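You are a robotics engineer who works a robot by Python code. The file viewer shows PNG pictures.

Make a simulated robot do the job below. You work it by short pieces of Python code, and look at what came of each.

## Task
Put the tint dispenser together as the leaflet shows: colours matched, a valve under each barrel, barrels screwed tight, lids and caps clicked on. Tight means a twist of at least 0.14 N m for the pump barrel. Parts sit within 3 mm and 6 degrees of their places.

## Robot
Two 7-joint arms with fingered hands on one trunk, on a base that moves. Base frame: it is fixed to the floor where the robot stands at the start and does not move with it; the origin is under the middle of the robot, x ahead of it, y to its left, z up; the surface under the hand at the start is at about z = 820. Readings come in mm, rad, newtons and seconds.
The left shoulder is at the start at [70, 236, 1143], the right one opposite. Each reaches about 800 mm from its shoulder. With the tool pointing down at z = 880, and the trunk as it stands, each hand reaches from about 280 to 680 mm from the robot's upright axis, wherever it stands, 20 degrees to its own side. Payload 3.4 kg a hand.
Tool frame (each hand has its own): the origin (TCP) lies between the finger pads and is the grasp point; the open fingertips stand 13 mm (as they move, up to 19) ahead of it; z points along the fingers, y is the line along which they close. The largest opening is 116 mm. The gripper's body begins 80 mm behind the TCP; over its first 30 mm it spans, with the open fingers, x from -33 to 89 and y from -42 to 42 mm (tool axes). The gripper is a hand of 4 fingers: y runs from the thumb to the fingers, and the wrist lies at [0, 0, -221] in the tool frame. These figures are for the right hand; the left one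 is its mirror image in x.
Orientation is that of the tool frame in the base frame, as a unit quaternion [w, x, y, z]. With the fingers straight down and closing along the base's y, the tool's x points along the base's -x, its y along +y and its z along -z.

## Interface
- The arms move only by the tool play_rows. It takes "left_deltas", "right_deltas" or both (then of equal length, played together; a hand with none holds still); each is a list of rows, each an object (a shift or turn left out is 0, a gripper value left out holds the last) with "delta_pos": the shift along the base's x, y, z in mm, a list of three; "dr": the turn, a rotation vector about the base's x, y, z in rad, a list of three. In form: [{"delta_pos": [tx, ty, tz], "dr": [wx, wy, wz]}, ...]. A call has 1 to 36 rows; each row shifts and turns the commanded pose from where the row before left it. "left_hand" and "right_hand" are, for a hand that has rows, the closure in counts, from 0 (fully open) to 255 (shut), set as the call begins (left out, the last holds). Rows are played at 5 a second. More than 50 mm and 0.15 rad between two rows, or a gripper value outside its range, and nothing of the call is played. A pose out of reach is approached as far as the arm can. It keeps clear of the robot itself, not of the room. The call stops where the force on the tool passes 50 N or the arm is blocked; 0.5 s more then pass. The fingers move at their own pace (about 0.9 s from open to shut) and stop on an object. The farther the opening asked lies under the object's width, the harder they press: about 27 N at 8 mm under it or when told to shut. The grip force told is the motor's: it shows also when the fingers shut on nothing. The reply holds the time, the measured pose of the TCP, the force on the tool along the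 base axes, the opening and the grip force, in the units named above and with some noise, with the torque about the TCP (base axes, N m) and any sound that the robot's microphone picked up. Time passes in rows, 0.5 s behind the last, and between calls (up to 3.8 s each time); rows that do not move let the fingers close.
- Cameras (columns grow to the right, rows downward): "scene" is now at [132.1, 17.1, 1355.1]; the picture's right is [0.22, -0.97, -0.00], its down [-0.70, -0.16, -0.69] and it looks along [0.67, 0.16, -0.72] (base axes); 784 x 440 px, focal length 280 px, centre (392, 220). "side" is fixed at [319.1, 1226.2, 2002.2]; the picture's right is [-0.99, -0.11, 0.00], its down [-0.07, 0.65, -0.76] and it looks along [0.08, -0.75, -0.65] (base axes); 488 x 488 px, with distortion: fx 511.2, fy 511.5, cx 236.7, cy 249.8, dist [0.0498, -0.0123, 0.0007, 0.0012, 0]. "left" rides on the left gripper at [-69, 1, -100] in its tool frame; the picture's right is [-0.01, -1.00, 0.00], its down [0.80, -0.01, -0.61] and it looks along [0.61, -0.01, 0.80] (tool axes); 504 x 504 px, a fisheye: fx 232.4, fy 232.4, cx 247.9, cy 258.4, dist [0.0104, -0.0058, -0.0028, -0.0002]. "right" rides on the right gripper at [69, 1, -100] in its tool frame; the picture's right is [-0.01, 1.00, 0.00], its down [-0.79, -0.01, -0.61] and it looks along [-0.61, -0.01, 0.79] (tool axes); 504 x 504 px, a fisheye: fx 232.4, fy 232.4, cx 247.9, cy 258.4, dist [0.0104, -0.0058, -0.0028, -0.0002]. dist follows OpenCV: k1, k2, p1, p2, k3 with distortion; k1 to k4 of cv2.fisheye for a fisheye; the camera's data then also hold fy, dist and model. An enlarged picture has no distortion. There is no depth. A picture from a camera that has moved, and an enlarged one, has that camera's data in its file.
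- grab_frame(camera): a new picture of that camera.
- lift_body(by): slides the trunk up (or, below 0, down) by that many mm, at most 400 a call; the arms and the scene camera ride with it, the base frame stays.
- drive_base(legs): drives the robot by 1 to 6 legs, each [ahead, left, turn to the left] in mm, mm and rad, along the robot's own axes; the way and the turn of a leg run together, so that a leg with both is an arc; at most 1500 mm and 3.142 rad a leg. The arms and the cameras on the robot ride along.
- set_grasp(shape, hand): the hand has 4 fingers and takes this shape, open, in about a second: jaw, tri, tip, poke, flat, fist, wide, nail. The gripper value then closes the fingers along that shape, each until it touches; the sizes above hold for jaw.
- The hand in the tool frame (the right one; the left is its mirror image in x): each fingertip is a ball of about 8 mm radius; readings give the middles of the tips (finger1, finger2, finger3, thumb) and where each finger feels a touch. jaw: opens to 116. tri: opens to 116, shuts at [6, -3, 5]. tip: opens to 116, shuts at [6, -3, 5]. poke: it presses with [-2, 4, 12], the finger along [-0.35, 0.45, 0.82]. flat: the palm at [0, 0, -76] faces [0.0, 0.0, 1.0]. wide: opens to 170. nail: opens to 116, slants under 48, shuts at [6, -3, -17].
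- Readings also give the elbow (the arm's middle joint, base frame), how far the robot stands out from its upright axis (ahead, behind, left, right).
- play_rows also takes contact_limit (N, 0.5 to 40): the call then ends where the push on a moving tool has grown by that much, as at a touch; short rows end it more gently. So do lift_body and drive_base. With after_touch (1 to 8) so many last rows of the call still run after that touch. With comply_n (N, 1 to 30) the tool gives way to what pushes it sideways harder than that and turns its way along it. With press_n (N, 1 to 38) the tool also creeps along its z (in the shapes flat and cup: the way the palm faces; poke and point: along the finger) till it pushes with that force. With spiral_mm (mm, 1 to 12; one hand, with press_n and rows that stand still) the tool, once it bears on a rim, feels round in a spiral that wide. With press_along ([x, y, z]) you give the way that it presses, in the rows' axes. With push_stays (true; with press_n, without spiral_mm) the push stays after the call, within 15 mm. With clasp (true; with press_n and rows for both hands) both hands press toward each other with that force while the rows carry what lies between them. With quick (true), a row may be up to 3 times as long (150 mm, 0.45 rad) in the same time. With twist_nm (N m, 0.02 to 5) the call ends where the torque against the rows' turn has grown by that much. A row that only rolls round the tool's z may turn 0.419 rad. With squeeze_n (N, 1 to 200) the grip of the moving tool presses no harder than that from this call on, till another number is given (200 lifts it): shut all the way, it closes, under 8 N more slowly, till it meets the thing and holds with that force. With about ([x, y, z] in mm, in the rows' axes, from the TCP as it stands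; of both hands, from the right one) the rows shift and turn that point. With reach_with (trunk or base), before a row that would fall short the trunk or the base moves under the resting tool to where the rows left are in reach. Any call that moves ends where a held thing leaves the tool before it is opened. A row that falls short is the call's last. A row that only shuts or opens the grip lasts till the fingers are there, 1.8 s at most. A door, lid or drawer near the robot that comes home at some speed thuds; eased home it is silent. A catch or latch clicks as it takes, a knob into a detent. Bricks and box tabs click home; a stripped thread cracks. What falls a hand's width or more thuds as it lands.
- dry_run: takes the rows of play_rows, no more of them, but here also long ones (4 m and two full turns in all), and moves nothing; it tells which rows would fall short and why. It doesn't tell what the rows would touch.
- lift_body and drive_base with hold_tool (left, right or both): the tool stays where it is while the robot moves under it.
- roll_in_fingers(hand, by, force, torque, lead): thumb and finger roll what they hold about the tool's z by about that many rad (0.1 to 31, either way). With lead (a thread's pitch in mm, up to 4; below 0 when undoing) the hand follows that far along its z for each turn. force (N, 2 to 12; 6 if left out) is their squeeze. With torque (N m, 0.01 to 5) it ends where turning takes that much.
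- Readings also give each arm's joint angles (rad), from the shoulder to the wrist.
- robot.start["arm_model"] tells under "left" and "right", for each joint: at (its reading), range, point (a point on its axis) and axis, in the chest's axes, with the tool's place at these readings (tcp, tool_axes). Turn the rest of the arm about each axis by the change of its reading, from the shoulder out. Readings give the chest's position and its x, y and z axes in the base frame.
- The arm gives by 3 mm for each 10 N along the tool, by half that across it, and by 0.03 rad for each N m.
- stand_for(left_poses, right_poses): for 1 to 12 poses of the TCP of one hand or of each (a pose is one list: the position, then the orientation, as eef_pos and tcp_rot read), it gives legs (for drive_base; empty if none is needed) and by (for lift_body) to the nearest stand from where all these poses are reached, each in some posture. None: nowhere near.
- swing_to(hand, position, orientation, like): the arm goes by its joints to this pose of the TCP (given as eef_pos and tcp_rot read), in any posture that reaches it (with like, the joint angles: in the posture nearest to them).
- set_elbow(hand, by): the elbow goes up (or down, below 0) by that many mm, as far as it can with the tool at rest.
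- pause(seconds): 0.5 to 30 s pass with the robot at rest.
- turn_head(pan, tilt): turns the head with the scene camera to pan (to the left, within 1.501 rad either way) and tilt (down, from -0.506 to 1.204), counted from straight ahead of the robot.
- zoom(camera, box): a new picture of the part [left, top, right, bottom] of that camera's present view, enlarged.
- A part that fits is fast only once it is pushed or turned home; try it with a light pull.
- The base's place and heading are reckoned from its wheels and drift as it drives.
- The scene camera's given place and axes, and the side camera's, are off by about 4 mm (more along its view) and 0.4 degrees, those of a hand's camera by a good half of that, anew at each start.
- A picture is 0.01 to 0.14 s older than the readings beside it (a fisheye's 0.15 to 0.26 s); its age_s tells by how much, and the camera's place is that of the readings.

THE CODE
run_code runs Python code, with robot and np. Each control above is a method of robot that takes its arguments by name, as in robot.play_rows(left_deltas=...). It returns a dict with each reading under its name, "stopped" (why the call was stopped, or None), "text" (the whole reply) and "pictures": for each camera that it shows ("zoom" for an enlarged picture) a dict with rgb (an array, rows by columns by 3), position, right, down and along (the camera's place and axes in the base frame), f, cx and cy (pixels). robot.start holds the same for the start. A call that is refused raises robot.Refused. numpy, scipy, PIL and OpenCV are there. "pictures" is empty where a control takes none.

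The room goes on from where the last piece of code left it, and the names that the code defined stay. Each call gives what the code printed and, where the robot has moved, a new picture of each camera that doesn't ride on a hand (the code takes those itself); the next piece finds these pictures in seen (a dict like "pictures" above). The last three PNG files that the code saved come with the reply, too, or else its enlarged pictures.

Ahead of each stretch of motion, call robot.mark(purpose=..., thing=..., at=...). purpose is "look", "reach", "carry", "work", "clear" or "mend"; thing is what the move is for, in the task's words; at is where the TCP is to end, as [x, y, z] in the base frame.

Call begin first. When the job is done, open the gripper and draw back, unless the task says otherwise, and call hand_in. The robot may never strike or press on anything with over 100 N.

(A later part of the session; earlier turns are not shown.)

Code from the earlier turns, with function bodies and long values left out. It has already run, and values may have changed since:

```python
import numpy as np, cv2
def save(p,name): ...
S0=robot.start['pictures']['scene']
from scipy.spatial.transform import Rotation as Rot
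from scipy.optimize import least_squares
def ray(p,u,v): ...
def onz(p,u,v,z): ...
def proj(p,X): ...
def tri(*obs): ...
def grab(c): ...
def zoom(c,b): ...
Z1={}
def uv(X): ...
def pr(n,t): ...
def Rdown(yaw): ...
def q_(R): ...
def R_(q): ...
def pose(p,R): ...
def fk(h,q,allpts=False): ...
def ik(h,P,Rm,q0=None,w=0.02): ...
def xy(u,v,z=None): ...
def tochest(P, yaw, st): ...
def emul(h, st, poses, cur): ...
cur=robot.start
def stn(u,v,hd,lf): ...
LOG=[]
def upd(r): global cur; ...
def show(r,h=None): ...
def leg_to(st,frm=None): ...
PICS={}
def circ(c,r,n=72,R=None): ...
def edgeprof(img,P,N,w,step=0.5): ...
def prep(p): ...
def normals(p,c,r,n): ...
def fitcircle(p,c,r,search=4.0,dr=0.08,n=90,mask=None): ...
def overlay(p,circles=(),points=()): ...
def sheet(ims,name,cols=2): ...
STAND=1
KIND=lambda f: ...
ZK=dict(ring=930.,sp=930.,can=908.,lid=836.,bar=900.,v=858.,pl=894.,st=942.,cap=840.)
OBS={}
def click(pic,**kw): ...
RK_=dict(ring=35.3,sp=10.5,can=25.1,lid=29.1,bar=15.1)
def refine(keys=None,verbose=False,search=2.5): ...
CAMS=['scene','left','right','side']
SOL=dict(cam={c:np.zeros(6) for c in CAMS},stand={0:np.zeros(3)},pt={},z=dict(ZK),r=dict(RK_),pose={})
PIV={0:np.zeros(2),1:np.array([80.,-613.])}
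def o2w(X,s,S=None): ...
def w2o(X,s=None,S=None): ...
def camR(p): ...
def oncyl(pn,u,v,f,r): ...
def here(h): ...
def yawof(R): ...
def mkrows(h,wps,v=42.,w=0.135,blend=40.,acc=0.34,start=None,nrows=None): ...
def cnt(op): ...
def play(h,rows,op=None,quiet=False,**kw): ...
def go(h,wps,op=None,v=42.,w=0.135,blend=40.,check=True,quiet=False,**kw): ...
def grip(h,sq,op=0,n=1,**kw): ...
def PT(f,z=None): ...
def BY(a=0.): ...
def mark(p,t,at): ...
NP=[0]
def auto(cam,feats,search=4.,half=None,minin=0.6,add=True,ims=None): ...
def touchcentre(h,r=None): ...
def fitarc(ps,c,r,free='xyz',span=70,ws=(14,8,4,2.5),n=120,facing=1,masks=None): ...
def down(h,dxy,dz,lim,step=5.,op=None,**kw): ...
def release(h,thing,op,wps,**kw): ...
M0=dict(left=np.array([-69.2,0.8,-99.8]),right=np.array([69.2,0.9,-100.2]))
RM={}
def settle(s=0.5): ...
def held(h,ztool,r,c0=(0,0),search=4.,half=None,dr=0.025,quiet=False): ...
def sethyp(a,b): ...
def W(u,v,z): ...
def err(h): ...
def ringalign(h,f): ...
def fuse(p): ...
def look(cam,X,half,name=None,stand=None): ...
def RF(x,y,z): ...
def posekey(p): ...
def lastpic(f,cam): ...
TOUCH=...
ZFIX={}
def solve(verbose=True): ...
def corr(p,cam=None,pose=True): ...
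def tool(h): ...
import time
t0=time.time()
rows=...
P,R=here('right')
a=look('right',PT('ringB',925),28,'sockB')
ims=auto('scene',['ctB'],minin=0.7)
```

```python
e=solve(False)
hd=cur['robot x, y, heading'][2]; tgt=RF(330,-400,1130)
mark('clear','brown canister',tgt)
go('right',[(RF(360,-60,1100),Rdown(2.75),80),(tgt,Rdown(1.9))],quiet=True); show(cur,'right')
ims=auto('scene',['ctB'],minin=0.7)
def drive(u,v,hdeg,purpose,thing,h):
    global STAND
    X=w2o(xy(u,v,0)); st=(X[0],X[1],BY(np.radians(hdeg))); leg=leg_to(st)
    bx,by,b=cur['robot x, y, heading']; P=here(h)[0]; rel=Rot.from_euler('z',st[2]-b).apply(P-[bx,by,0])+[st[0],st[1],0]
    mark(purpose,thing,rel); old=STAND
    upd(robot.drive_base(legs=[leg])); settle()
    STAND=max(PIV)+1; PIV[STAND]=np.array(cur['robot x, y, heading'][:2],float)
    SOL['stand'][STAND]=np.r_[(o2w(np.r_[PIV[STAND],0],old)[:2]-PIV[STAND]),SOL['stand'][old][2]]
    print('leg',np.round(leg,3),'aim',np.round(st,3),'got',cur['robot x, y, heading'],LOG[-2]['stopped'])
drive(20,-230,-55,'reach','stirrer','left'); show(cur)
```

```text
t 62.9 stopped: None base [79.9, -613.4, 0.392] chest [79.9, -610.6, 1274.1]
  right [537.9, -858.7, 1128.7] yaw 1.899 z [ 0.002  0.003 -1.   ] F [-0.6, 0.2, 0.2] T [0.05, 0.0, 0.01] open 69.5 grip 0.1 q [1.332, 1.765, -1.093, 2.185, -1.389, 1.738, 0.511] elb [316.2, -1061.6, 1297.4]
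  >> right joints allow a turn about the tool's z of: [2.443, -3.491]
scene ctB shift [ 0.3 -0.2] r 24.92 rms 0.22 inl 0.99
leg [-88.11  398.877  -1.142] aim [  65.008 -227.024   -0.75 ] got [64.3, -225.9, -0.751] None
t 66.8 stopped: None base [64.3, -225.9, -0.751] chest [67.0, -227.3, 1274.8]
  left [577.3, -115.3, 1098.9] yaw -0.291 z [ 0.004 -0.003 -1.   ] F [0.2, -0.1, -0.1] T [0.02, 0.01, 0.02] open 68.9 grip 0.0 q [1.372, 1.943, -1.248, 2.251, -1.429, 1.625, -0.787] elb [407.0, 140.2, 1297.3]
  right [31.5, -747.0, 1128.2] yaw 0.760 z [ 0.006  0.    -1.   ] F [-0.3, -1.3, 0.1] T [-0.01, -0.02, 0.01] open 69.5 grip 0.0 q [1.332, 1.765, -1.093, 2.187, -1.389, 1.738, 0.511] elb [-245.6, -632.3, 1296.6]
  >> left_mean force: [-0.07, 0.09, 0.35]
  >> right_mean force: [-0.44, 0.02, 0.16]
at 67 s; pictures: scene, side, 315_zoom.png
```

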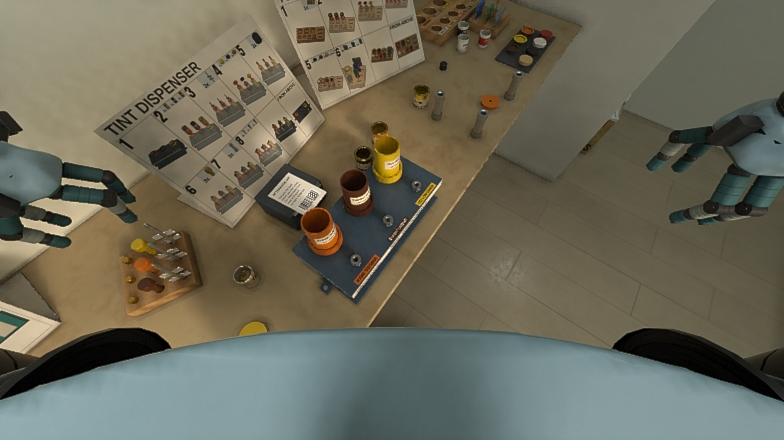

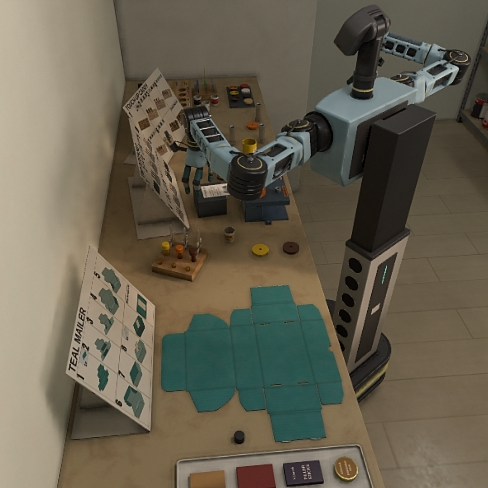

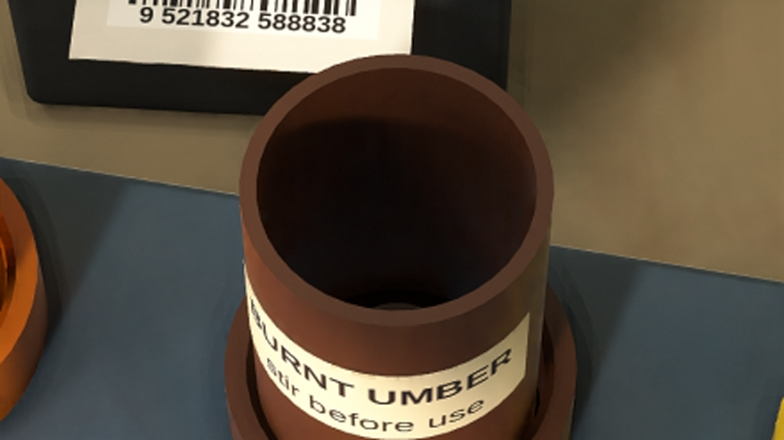

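```python
def relocate(feats,cam='scene',coarse=25.):
    A=[];Bv=[]
    for f in feats:
        r=SOL['r'].get(KIND(f),RK_[KIND(f)]); X=PT(f); q=corr(look(cam,X,r+coarse+12))
        c,rr,rms,inl=fitcircle(q,X,r,search=coarse,dr=0.0); print('coarse',f,(c-X).round(1),round(rr,1),round(inl,2))
        if inl>0.7 and abs(rr-r)<0.05*r: A.append(c[:2]); Bv.append(SOL['pt'][f][:2])
    A=np.array(A); Bv=np.array(Bv); d0=SOL['stand'][STAND].copy()
    def f_(x):
        S=dict(stand={STAND:x/[1,1,500]}); return np.r_[(o2w(np.c_[A,np.zeros(len(A))],STAND,S)[:,:2]-Bv).ravel(),(x[2]-d0[2]*500)/30]
    s=least_squares(f_,d0*[1,1,500],loss='soft_l1'); SOL['stand'][STAND]=s.x/[1,1,500]; print('stand',s.x,s.fun.round(1))
relocate(['ctO','ctB','ctY','spO','spY'])
ims=auto('scene',['ctO','ctB','ctY','spO','spB','spY','lidO','bar1','bar2'],minin=0.7)
e=solve()
a=look('scene',PT('plO',890),95,'s2_rack'); b=look('left',PT('st2',900),45,'l2_rack'); c=grab('left')
pts=[PT(f) for f in 'st1 st2 st3 plB plO plY v1 v2 v3'.split()]
overlay(corr(a),[],pts).save('a.png'); sheet([overlay(corr(b),[],pts),c],'b.png')
```

```text
coarse ctO [ 1.5 -2.5  0. ] 24.9 1.0
coarse ctB [ 0.2 -2.7  0. ] 24.9 1.0
coarse ctY [-1.3 -2.8  0. ] 24.8 1.0
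coarse spO [ 1.1 -1.4  0. ] 10.5 0.8
coarse spY [-6.6  4.7  0. ] 10.6 0.6
stand [-2.72136028  3.78188247  1.0108638 ] [ 0.1 -0.1  0.1  0.  -0.1  0.1 -0.1 -0.   0.2]
scene ctO shift [-0.1 -0.2] r 24.93 rms 0.22 inl 1.00
scene ctB shift [-0.1 -0.1] r 24.92 rms 0.20 inl 1.00
scene ctY shift [-0.3  0.2] r 24.91 rms 0.19 inl 1.00
scene spO shift [-0.2 -0. ] r 10.52 rms 0.38 inl 0.86
scene spB shift [-0.2  0.1] r 10.51 rms 0.35 inl 0.93
scene spY shift [-0.3  0.2] r 10.50 rms 0.38 inl 0.90
scene lidO shift [-0.9  1.7] r 28.86 rms 0.31 inl 0.97
scene bar1 shift [-0.5  1. ] r 14.84 rms 0.77 inl 0.78
scene bar2 shift [-0.9  1.2] r 14.79 rms 0.72 inl 0.87
scene [0.3  3.13 3.69] [-0.296  0.006 -0.022] sd [0.59 0.83 0.97 0.33 0.42 0.32] med res 0.22
left [ 3.4  -1.34 -1.63] [-0.348 -0.101 -0.091] sd [0.49 0.82 1.11 1.03 0.84 0.7 ] med res 0.08
right [ 0.37  0.59 -2.49] [-0.079  0.158  0.264] sd [0.35 0.81 1.08 0.78 0.55 0.51] med res 0.08
stands {1: [-3.67, 5.31, -0.57], 2: [-2.58, 3.59, 0.12]}
z {'ring': 930.5, 'sp': 926.0, 'can': 910.9, 'lid': 836.5, 'bar': 905.5, 'v': 858.7, 'pl': 892.2, 'st': 939.8, 'cap': 840.0, 'ct': 1000.7}
touch res [[0.4, 0.1], [-0.4, -0.0]] pose rms [0.42 0.23 0.23 0.25 0.14 0.13]
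at 67 s; pictures: a.png, b.png
```

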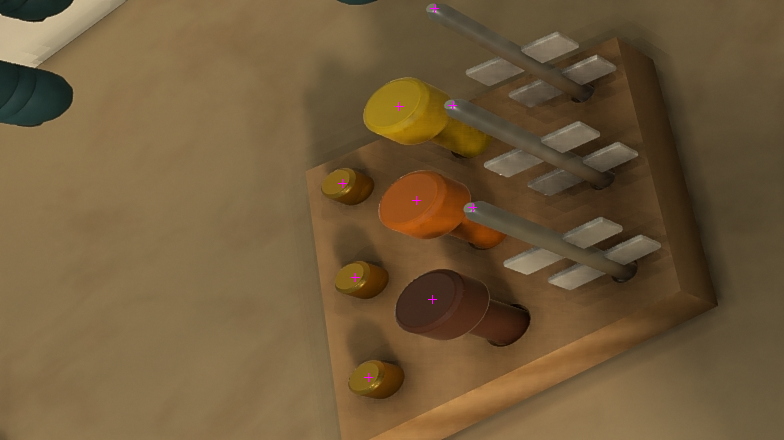

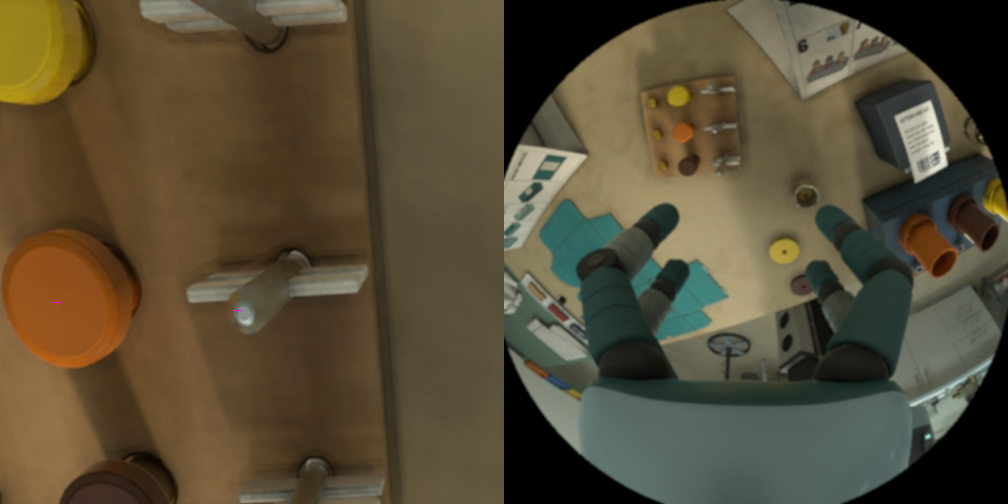

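```python
ims=[]
for f,z in (('st1',915),('st2',915),('st3',915),('plB',892),('plO',892),('plY',892),('v1',858),('v2',858),('v3',858)):
    p=look('left',PT(f,z),28,'l2_'+f); ims.append(overlay(corr(p),[],[PT(f)]))
sheet(ims[:3],'a.png',3); sheet(ims[3:],'b.png',3)
```

```text
at 67 s; pictures: a.png, b.png
```

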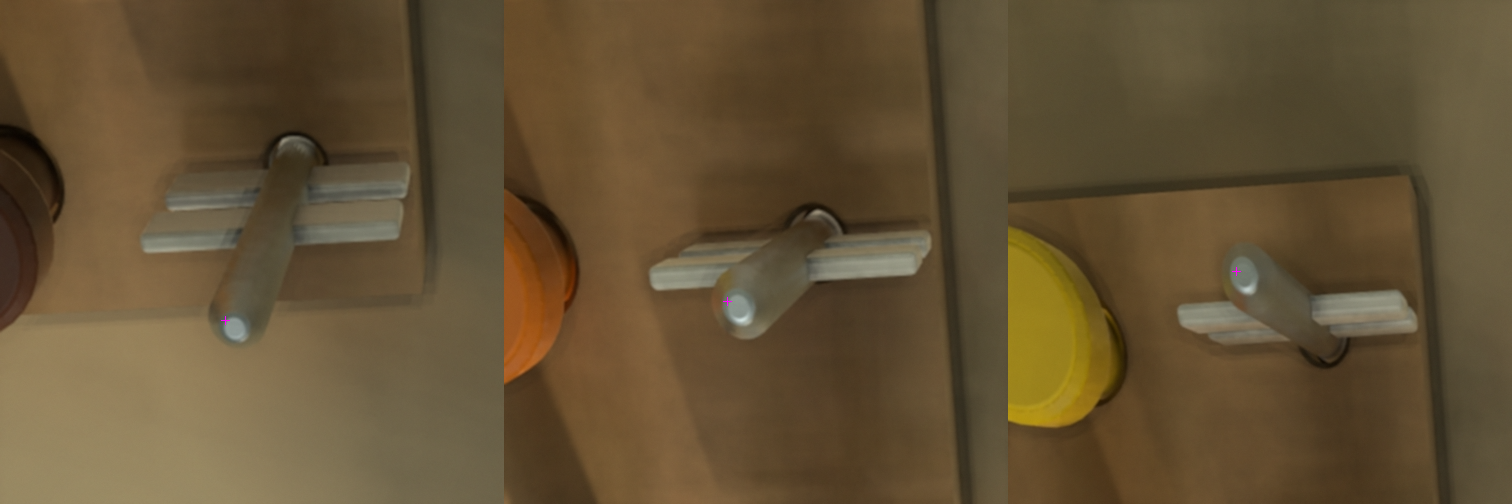

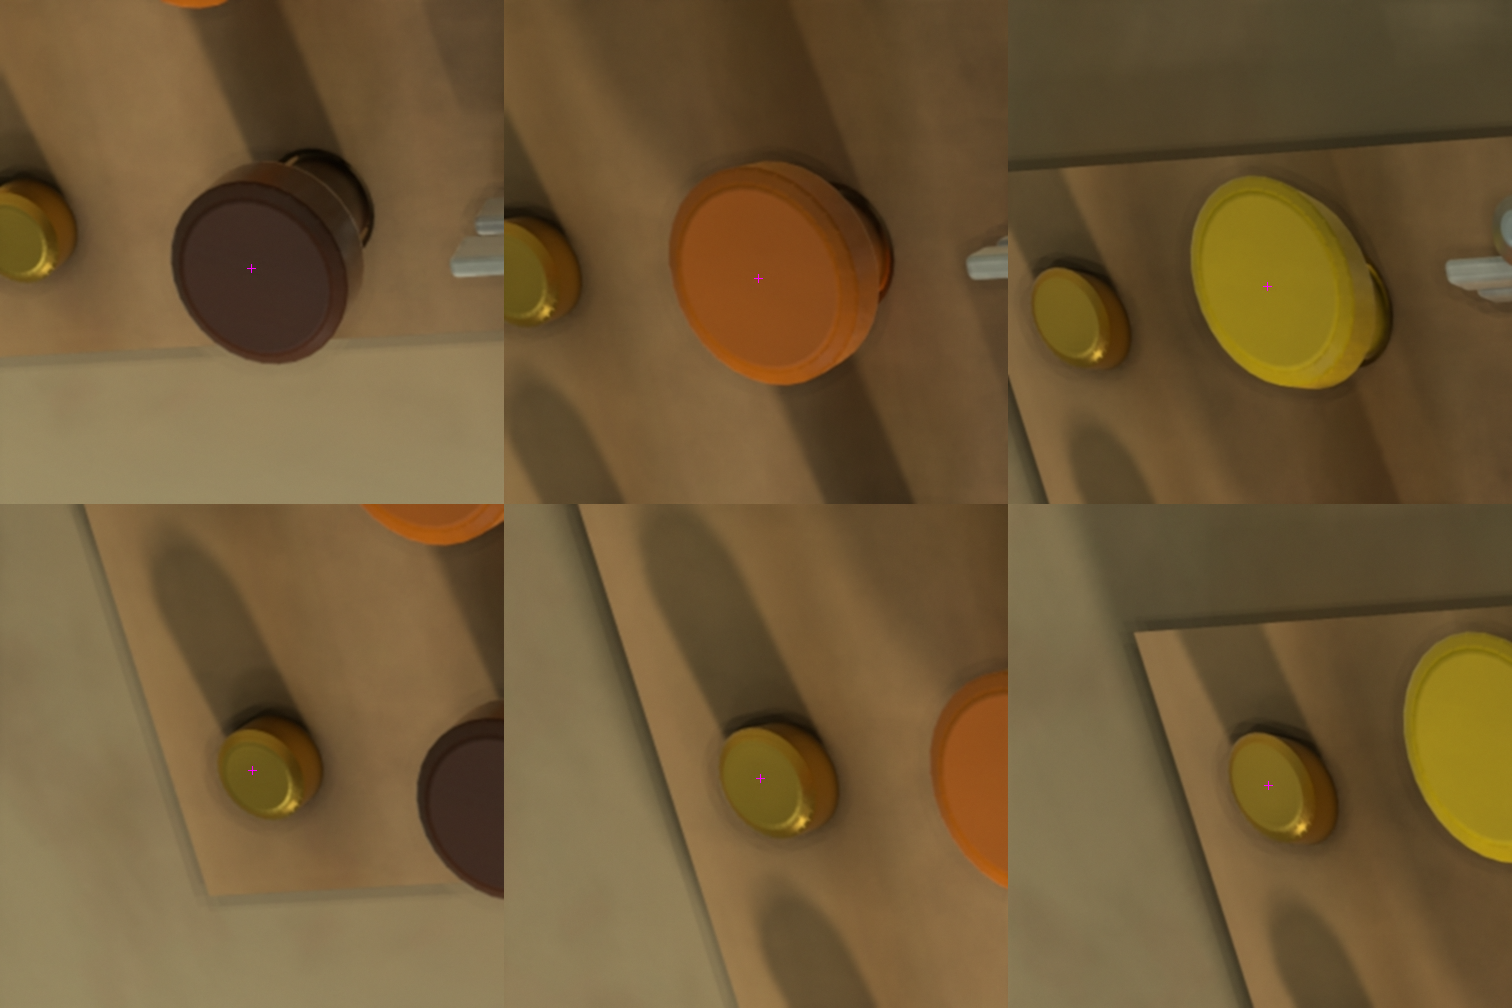

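```python
ZK['h']=850.
for f,(u,v) in dict(st1=(234,329),st2=(234,309),st3=(235,274),plB=(256,271),plO=(259,280),plY=(263,284),v1=(256,269),v2=(259,275),v3=(261,282)).items(): OBS[('l2_'+f,f)]=[u,v,0.3,None]
click('l2_st1',h1=(295,165)); click('l2_st2',h2=(312,240)); click('l2_st3',h3=(315,332))
click('s2_rack',st1=(469,207),st2=(449,104),st3=(430,8),h1=(621,270),h2=(599,178),h3=(580,92))
click('s1_rack',h1=(416,384),h2=(498,310),h3=(578,241))
e=solve()
for f in 'st1 h1 st2 h2 st3 h3 plB plO plY v1 v2 v3'.split(): print(f,PT(f).round(1))
mark('reach','stirrer',PT('st1',929))
upd(robot.set_grasp(shape='tri',hand='left')); show(cur,'left'); print(cur['left_fingertips'])
save(grab('left'),'a.png'); save(look('scene',here('left')[0]+[0,0,30],110),'b.png')
```

```text
scene [0.05 3.26 3.51] [-0.251  0.042 -0.013] sd [0.56 0.81 0.96 0.31 0.39 0.31] med res 0.24
left [ 3.22 -1.36 -1.99] [-0.383 -0.072 -0.048] sd [0.47 0.8  1.08 0.97 0.76 0.66] med res 0.12
right [ 0.38  0.84 -2.92] [-0.079  0.149  0.275] sd [0.35 0.8  1.06 0.78 0.54 0.5 ] med res 0.08
stands {1: [-4.0, 5.27, -0.57], 2: [-2.94, 3.53, 0.14]}
z {'ring': 931.1, 'sp': 926.6, 'can': 911.4, 'lid': 837.1, 'bar': 906.1, 'v': 859.4, 'pl': 892.8, 'st': 940.8, 'cap': 840.0, 'ct': 1001.2, 'h': 850.5}
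touch res [[0.1, 0.3], [-0.3, -0.0]] pose rms [0.43 0.31 0.26 0.22 0.15 0.14]
st1 [582.7 -79.5 940.8]
h1 [582.7 -79.2 850.5]
st2 [631.2 -90.9 940.8]
h2 [631.2 -90.6 850.5]
st3 [ 680.  -102.4  940.8]
h3 [ 679.2 -102.2  850.5]
plB [594.7 -30.8 892.8]
plO [642.5 -42.3 892.8]
plY [691.2 -53.6 892.8]
v1 [605.8  18.3 859.4]
v2 [654.5   6.4 859.4]
v3 [702.7  -5.2 859.4]
t 67.7 stopped: None base [64.3, -225.8, -0.751] chest [65.5, -228.2, 1275.0]
  left [576.9, -114.7, 1098.3] yaw -0.291 z [ 0.004 -0.003 -1.   ] F [0.0, 1.1, 0.2] T [0.05, 0.0, -0.02] open 115.8 grip 0.0 q [1.372, 1.943, -1.248, 2.251, -1.429, 1.625, -0.787] elb [407.0, 140.2, 1297.3]
[[-19.2, 66.0, 5.4], [19.4, 65.8, 4.7], [18.6, -65.8, 4.9], [-17.7, -66.8, 5.3]]
at 68 s; pictures: scene, side, a.png, b.png
```

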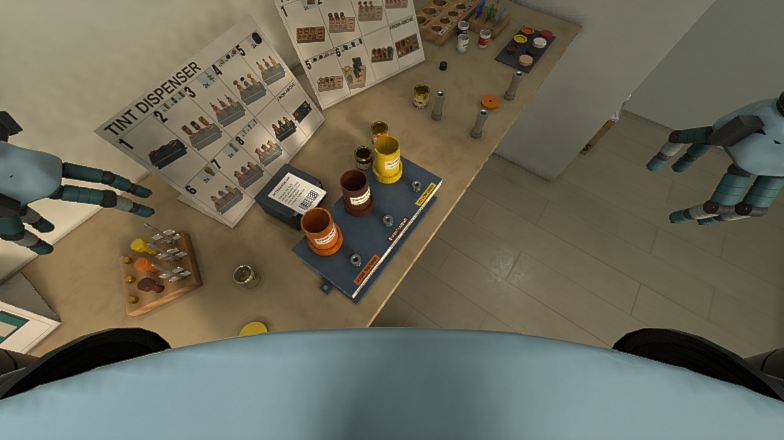

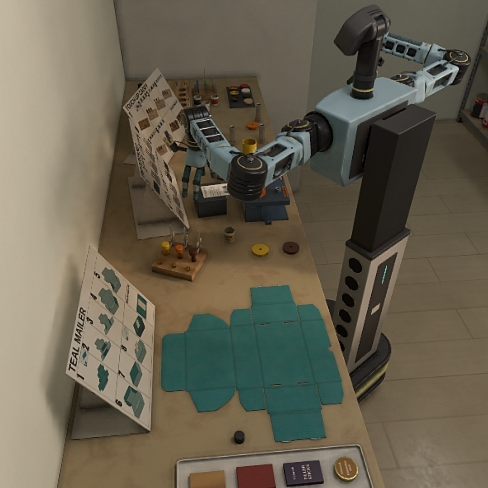

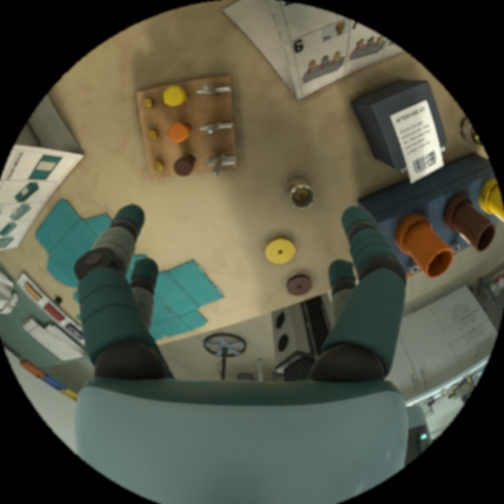

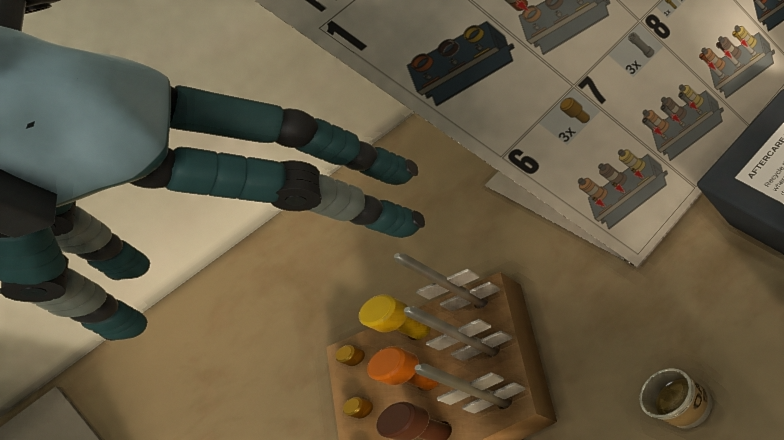

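```python
def tocam(p,cam,stand):
    q=dict(p); q['cam']=cam; q['stand']=stand; q=corr(q); d=SOL['stand'][stand]; Rz=Rot.from_euler('z',d[2])
    q['position']=o2w(q['position'],stand)
    for k in('right','down','along'): q[k]=Rz.apply(q[k])
    return q
sc=tocam(seen['scene'],'scene',2); s0=tocam(S0,'scene',0)
for n,a,b in (('TL',(95,130),(539,105)),('BL',(232,227),(527,237)),('TR',(258,17),(715,96))): pr(n,tri((sc,*a),(s0,*b)))
YR=-0.232; R=Rdown(YR)
g=PT('st1',929)-R.apply([-6,-3,0])
mark('reach','stirrer',g)
go('left',[(g+[0,0,70],R),(g+[0,0,36],R)],op=30,quiet=True); settle(); show(cur,'left'); print(cur['left_fingertips'])
a=grab('left'); b=look('left',here('left')[0],50); sheet([a,b],'a.png'); save(look('scene',here('left')[0]+[0,0,20],90),'b.png')
```

```text
TL (array([ 783.4, -159.2, 1082.5]), [0.3, 0.3]) uv [ 736.2 -311.7 1082.5]
BL (array([ 643.2, -208.9,  818.4]), [1.1, 1.1]) uv [ 588.9 -332.5  818.4]
TR (array([ 939.6, -572.6, 1070. ]), [6.6, 6.6]) uv [ 807.1 -747.9 1070. ]
t 70.0 stopped: None base [64.3, -225.8, -0.751] chest [66.8, -226.9, 1275.0]
  left [578.1, -73.5, 965.5] yaw -0.235 z [-0.002 -0.002 -1.   ] F [-0.2, -0.7, -0.2] T [0.0, 0.06, 0.0] open 28.9 grip 0.1 q [1.215, 1.988, -1.614, 2.201, -1.672, 1.187, -0.829] elb [396.6, 144.0, 1304.9]
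  >> left_mean force: [-0.22, 0.08, -0.23]
  >> right_mean force: [-0.32, -0.07, -0.01]
[[-18.8, 23.0, 4.7], [19.7, 22.8, 4.9], [18.6, -23.4, 4.9], [-18.1, -22.7, 5.0]]
at 70 s; pictures: scene, side, a.png, b.png
```

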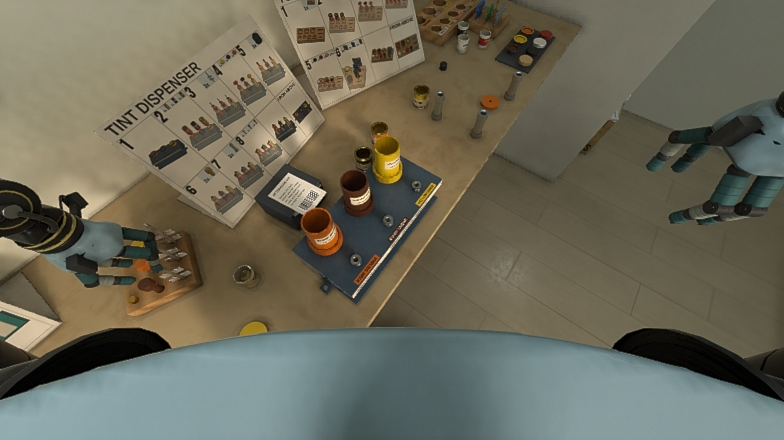

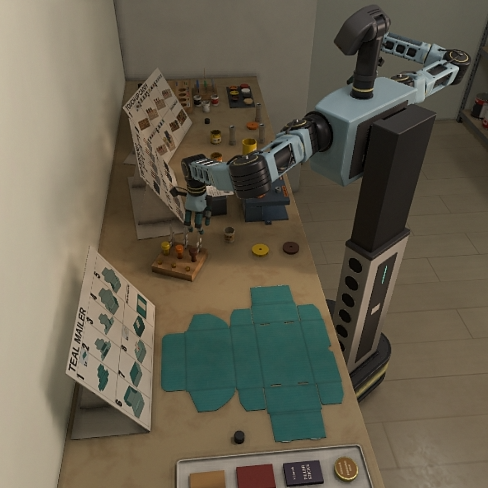

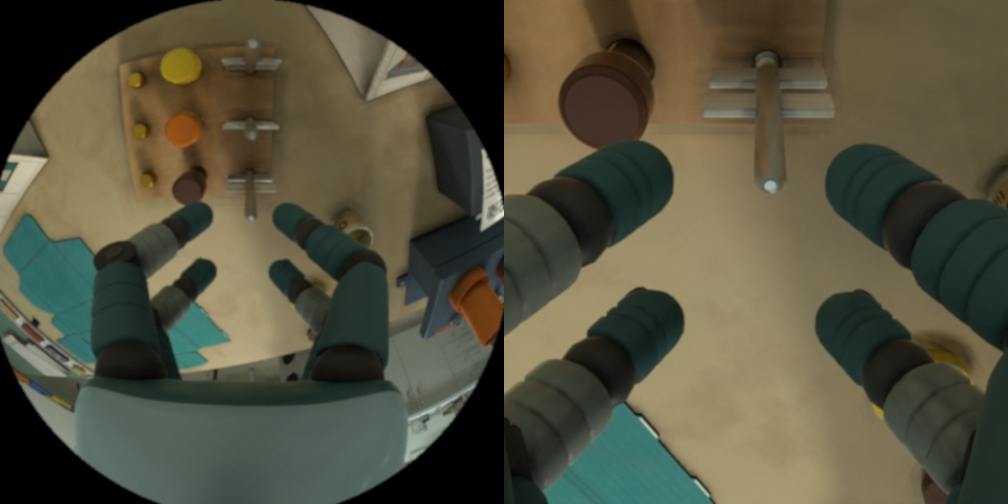

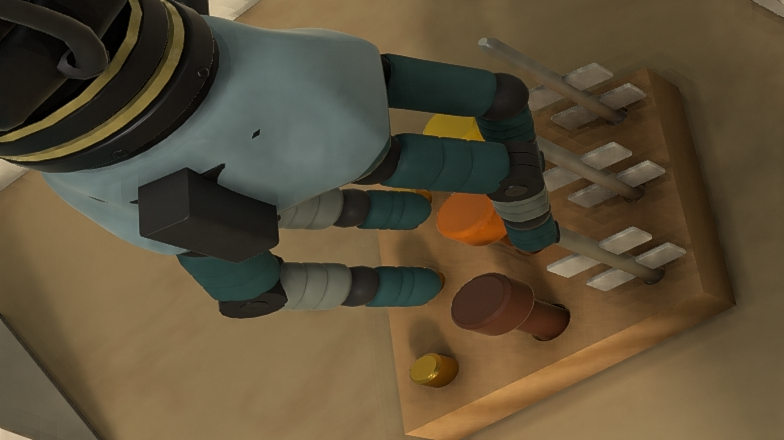

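```python
NP[0]+=1; pn='p%d'%NP[0]; PICS[pn]=b; OBS[(pn,'st1')]=[266,186,0.3,None]
print(onz(corr(b),266,186,SOL['z']['st'])-PT('st1'))
ims=auto('left',['lidY','ctO'],minin=0.7)
e=solve(False)
PAIR=dict(left=np.array([-18.7,0,0]),right=np.array([18.9,0,0]))
def gotool(h,wps,**kw):
    """way points for the true tool frame"""
    d=tool(h)[0]-here(h)[0]
    return go(h,[(np.array(w[0])-d,)+tuple(w[1:]) for w in wps],**kw)
R=Rdown(YR); g=PT('st1',929)-R.apply(PAIR['left'])
mark('reach','stirrer',g)
gotool('left',[(g+[0,0,28],R,8),(g,R)],v=20,quiet=True); settle(); show(cur,'left')
P,Rt=tool('left'); print('rod in tool',Rt.inv().apply(PT('st1')-P).round(1))
b=look('left',PT('st1',925),35); overlay(corr(b),[],[PT('st1')]+[P+Rt.apply(x) for x in cur['left_fingertips']]).save('a.png')
```

```text
[-0.10392864  0.16722768  0.        ]
left lidY shift [-2.5 -1. ] r 29.21 rms 0.95 inl 0.22
left ctO shift [2. 3.] r 23.03 rms 0.29 inl 0.71
t 72.1 stopped: None base [64.3, -225.8, -0.751] chest [66.8, -227.0, 1275.0]
  left [564.3, -76.1, 928.4] yaw -0.228 z [ 0.004  0.004 -1.   ] F [-0.2, 0.6, -0.3] T [0.03, 0.0, 0.02] open 28.9 grip 0.0 q [1.152, 1.946, -1.696, 2.213, -1.777, 1.07, -0.737] elb [409.2, 137.9, 1300.3]
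  >> left_mean force: [-0.07, 0.02, -0.48]
  >> right_mean force: [0.2, 0.17, 0.28]
rod in tool [-19.5   0.6 -12.3]
at 72 s; pictures: scene, side, a.png
```

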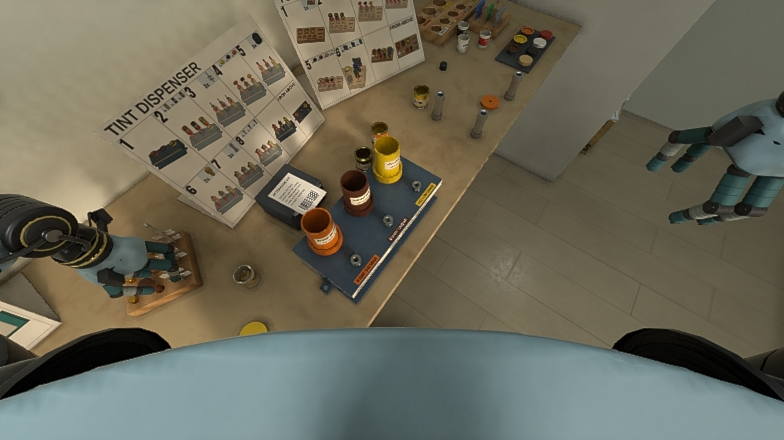

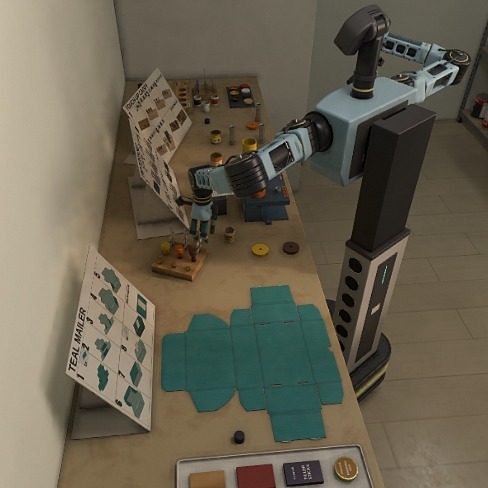

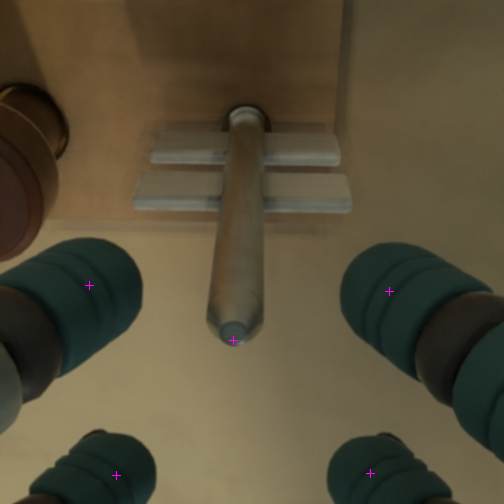

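```python
del OBS[(lastpic('ctO','left'),'ctO')]
grip('left',10); settle(); print(cur['left_fingertips'],cur.get('left_touch'),cur['left_wrist_force'])
P,Rt=tool('left'); b=look('left',PT('st1',925),35); overlay(corr(b),[],[PT('st1'),PT('h1')]+[P+Rt.apply(x) for x in cur['left_fingertips']]).save('a.png')
save(look('scene',PT('st1',915),60),'b.png')
```

```text
t 73.7 stopped: None base [64.3, -225.8, -0.751] chest [66.9, -226.9, 1275.0]
  left [564.4, -76.1, 928.3] yaw -0.228 z [ 0.004  0.004 -1.   ] F [0.3, -0.1, -0.3] T [0.02, 0.0, 0.0] open 0.1 grip 10.2 q [1.152, 1.946, -1.696, 2.213, -1.777, 1.07, -0.737] elb [409.2, 137.9, 1300.3]
  >> left_mean force: [0.07, 0.07, 0.2]
  >> left_touch: [[-21.1, 5.4, 4.5], -, -, [-20.2, -1.4, 3.3]]
  >> right_mean force: [0.13, -0.08, 0.07]
  >> left joints allow a turn about the tool's z of: [2.269, -3.665]
[[-19.2, 9.2, 3.9], [19.6, 4.2, 4.0], [19.2, -7.5, 4.0], [-17.6, -8.1, 4.1]] [[-20.1, 5.1, 4.7], None, None, [-19.4, -2.7, 3.4]] [0.0, 0.4, -0.6]
at 74 s; pictures: scene, side, a.png, b.png
```

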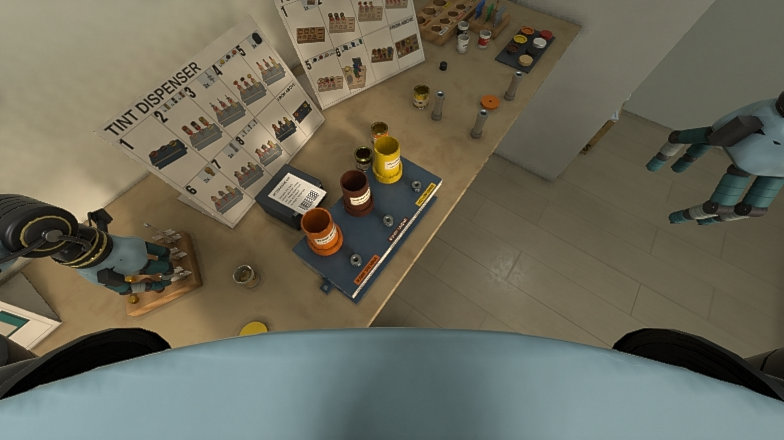

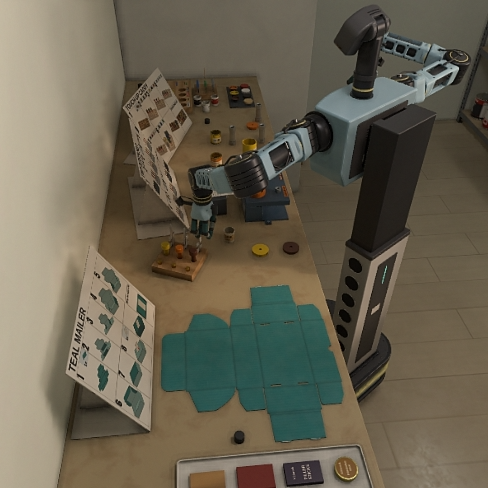

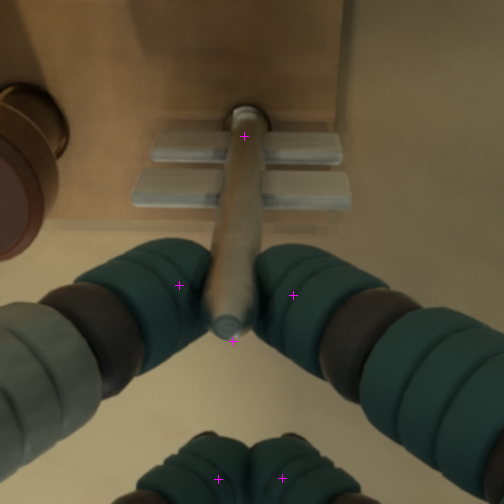

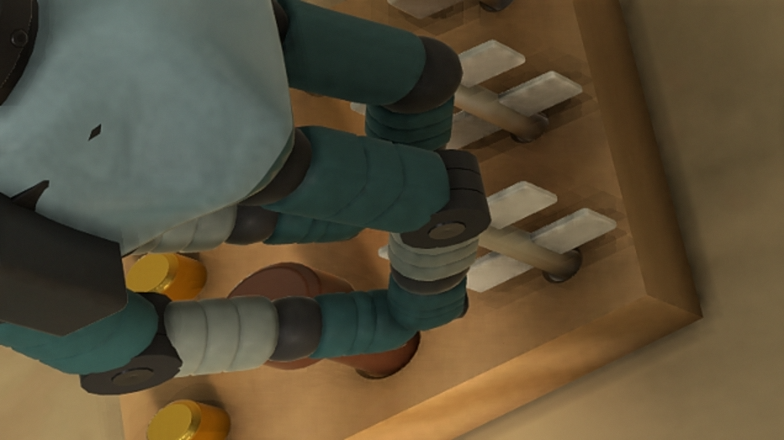

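```python
P,R=here('left'); mark('carry','stirrer',PT('ctY',1125))
go('left',[(P+[0,0,70],R)],v=22,quiet=True); settle(); show(cur,'left'); print(cur['left_fingertips'])
P,Rt=tool('left'); X=P+Rt.apply([-20.3,1.5,45])
a=look('left',P+Rt.apply([-20.3,1.5,15]),35); b=look('scene',X,70); c=look('side',o2w(X,STAND),80)
ax=[P+Rt.apply([-20.3,1.5,z]) for z in (-12,100,110)]
sheet([overlay(corr(a),[],ax),overlay(corr(c),[],[o2w(x,STAND) for x in ax])],'a.png'); overlay(corr(b),[],ax).save('b.png')
```

```text
t 76.4 stopped: None base [64.3, -225.8, -0.751] chest [66.9, -228.3, 1277.6]
  left [563.7, -76.0, 999.2] yaw -0.228 z [ 0.004  0.004 -1.   ] F [-0.1, -0.2, -0.5] T [-0.02, 0.02, -0.03] open 0.1 grip 4.5 q [1.255, 2.056, -1.546, 2.293, -1.637, 1.283, -0.799] elb [378.1, 154.4, 1308.9]
  >> left_mean force: [-0.28, -0.02, -0.08]
  >> left_touch: [[-21.1, 4.3, 5.6], -, -, [-21.8, -2.8, 4.5]]
  >> right_mean force: [-0.09, -0.34, 0.24]
[[-19.2, 9.2, 3.9], [19.0, 4.6, 4.4], [19.2, -7.5, 4.0], [-18.9, -7.3, 5.0]]
at 76 s; pictures: scene, side, a.png, b.png
```

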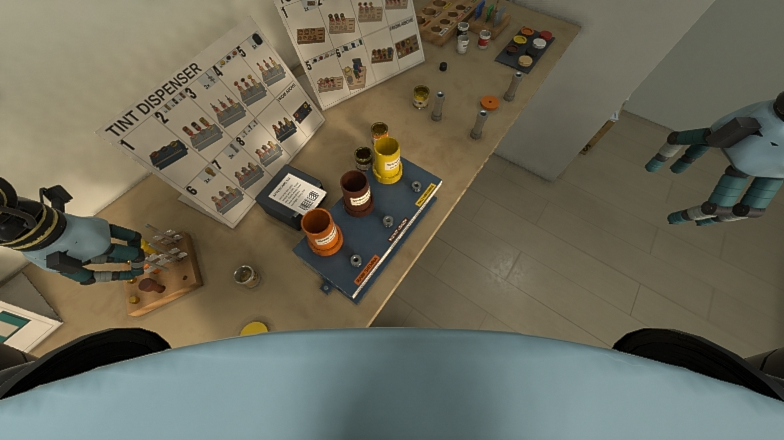

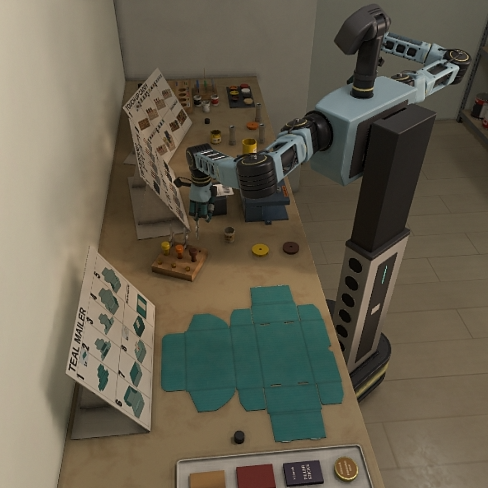

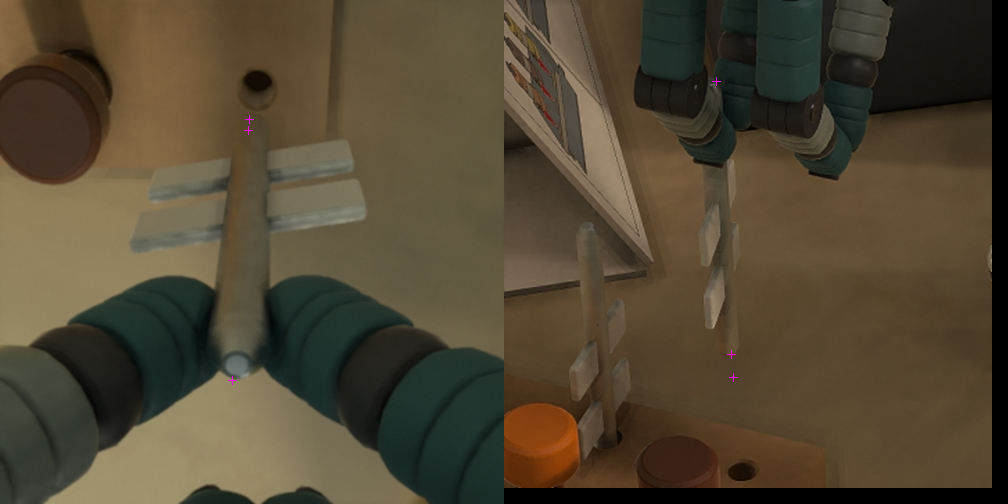

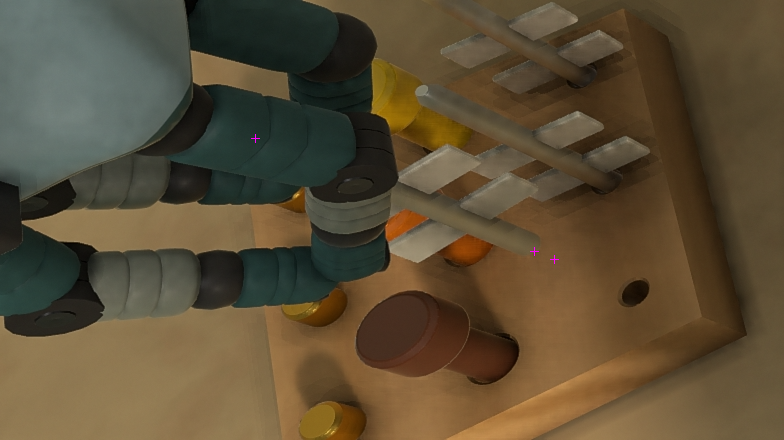

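```python
ims=[]
for i in range(2):
    settle(1.0); print(cur['left_touch'],cur['left_finger_force'],cur['left_fingertips'])
    a=look('left',P+Rt.apply([-20.3,1.5,15]),35); ims.append(overlay(corr(a),[],ax))
sheet(ims,'a.png')
```

```text
[[-19.9, 3.5, 5.2], None, None, [-20.8, -3.0, 4.5]] 4.4 [[-19.2, 9.2, 3.9], [19.0, 4.6, 4.4], [18.5, -7.7, 4.1], [-18.6, -7.9, 5.4]]
[[-21.3, 2.9, 4.6], None, None, [-20.4, -2.9, 5.2]] 4.6 [[-19.2, 9.2, 3.9], [19.0, 4.6, 4.4], [18.5, -7.7, 4.1], [-18.6, -7.9, 5.4]]
at 78 s; pictures: scene, side, a.png
```

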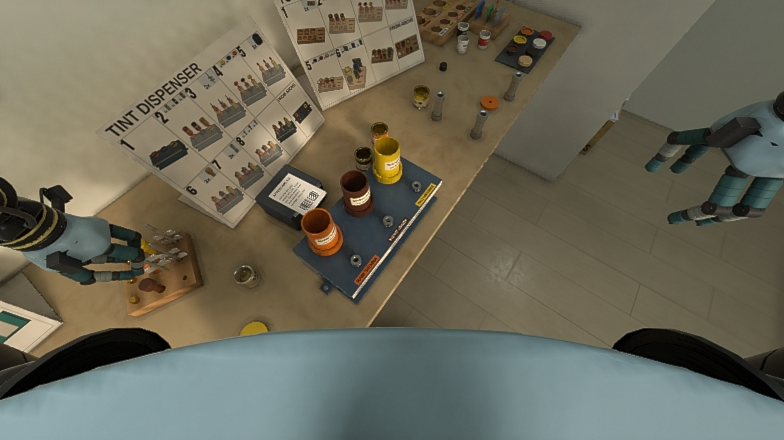

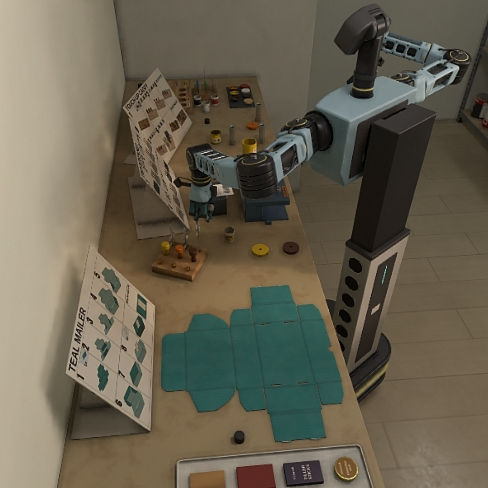

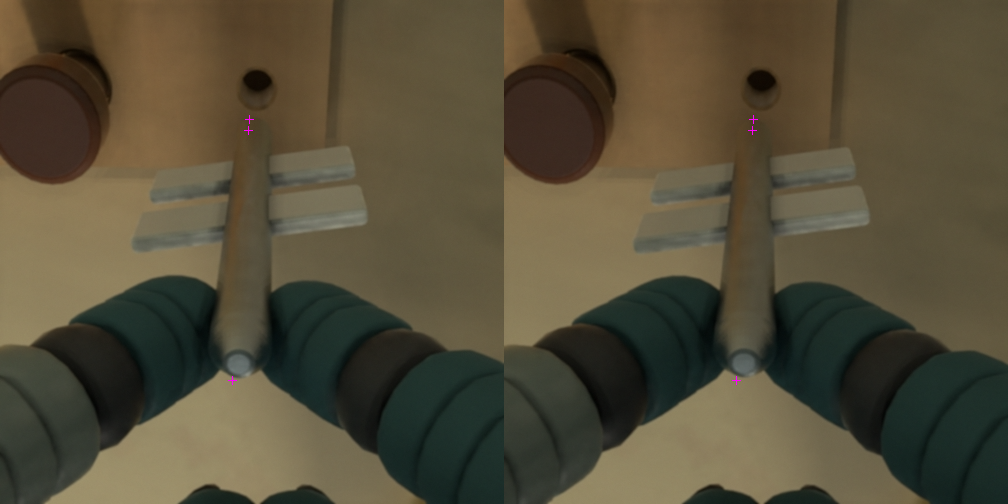

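```python
R=Rdown(BY(-0.1)); hold=np.array([-21.3,0.6,0])
g=PT('ctY',1115)-R.apply(hold); P,_=tool('left')
mark('carry','stirrer',g-[0,0,98])
mid=P+(g-P)*0.3; mid[2]=1130
gotool('left',[(mid,Rdown(YR+0.1),60),(g+[0,0,15],R,14),(g,R)],v=36,quiet=True); settle(); show(cur,'left')
def rodviews(f,hold,L=102):
    P,Rt=tool('left'); X=P+Rt.apply([hold[0],hold[1],L])
    a=corr(look('left',X+[0,0,-15],32)); b=corr(look('scene',X,45)); c=corr(look('side',o2w(X,STAND),60))
    ax=[P+Rt.apply([hold[0],hold[1],z]) for z in (-12,L)]
    ct=PT(f)
    sheet([overlay(a,[(ct,24.85),(PT(f,923),4.5)],ax),overlay(c,[(o2w(ct,STAND),24.85)],[o2w(x,STAND) for x in ax])],'a.png'); overlay(b,[(ct,24.85)],ax).save('b.png')
    return a,b,c
a,b,c=rodviews('ctY',hold)
```

```text
t 83.1 stopped: None base [64.3, -225.8, -0.751] chest [66.4, -229.4, 1276.0]
  left [435.1, -578.7, 1114.0] yaw 0.100 z [-0.002 -0.004 -1.   ] F [0.1, -0.7, -0.4] T [0.05, 0.0, 0.0] open 0.0 grip 10.4 q [1.585, 0.161, -1.4, 1.267, -1.611, 1.735, 0.382] elb [488.1, -277.8, 1286.8]
  >> left_mean force: [-0.18, 0.23, -0.35]
  >> right_mean force: [-0.06, -0.33, 0.22]
at 83 s; pictures: scene, side, a.png, b.png
```

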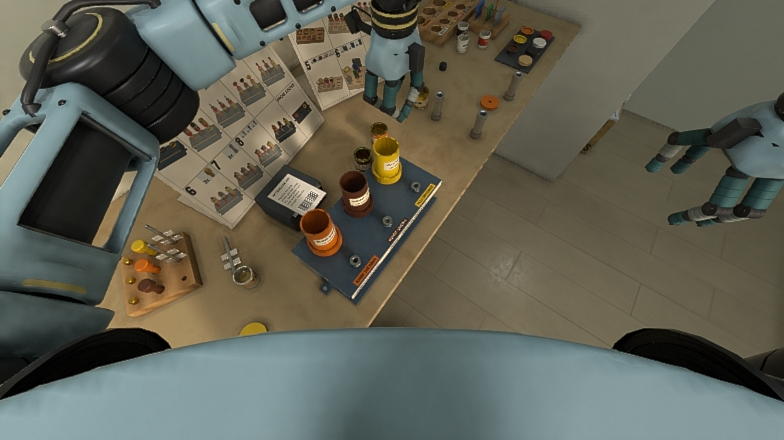

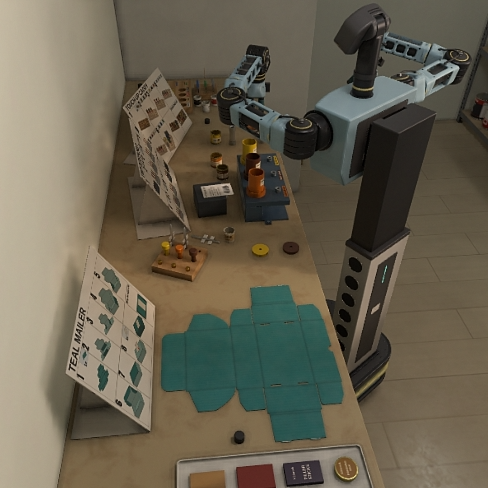

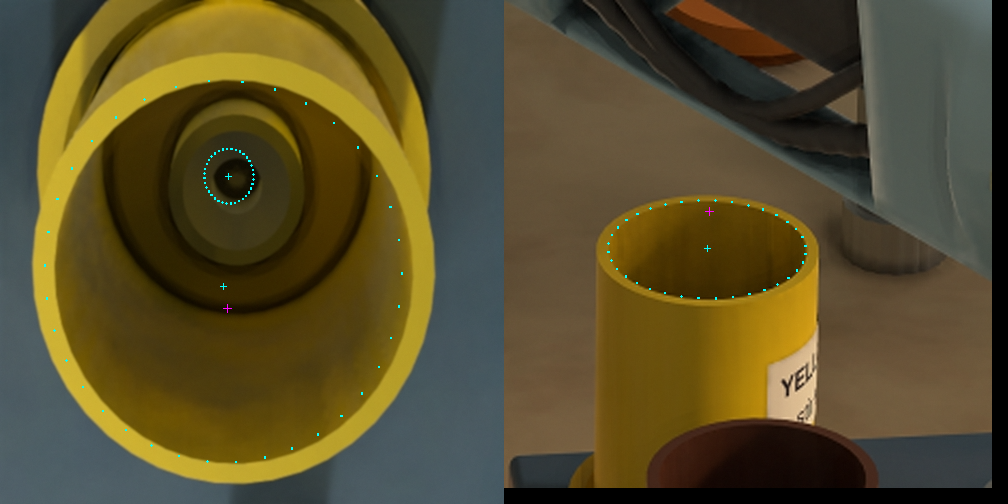

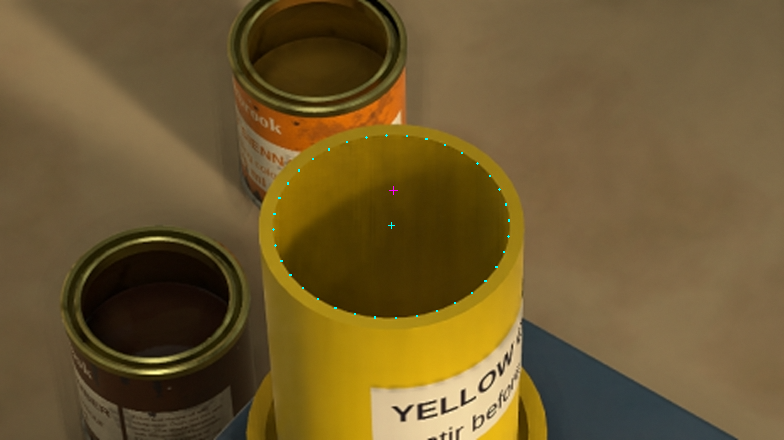

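```python
show(LOG[-2],'left')
X=W(500,-270,830)
a=look('scene',X,85,'s2_fall'); b=look('side',o2w(X,STAND),100,'sd_fall'); save(a,'a.png'); save(b,'b.png')
pr('cup before',(onz(corr(Z1['left']),222,70,853),))
```

```text
t 82.6 stopped: None base [64.3, -225.8, -0.751] chest [66.6, -229.2, 1276.0]
  left [435.0, -578.4, 1114.1] yaw 0.100 z [-0.002 -0.002 -1.   ] F [-0.6, -0.6, -0.9] T [0.01, -0.04, 0.01] open 0.0 grip 9.9 q [1.585, 0.159, -1.4, 1.264, -1.611, 1.737, 0.382] elb [488.1, -277.8, 1286.8]
  >> left joints allow a turn about the tool's z of: [3.316, -2.618]
  >> heard: thud
cup before (array([ 499.55281445, -180.37219346,  853.        ]),) uv [ 453.8 -276.   853. ]
at 83 s; pictures: a.png, b.png
```

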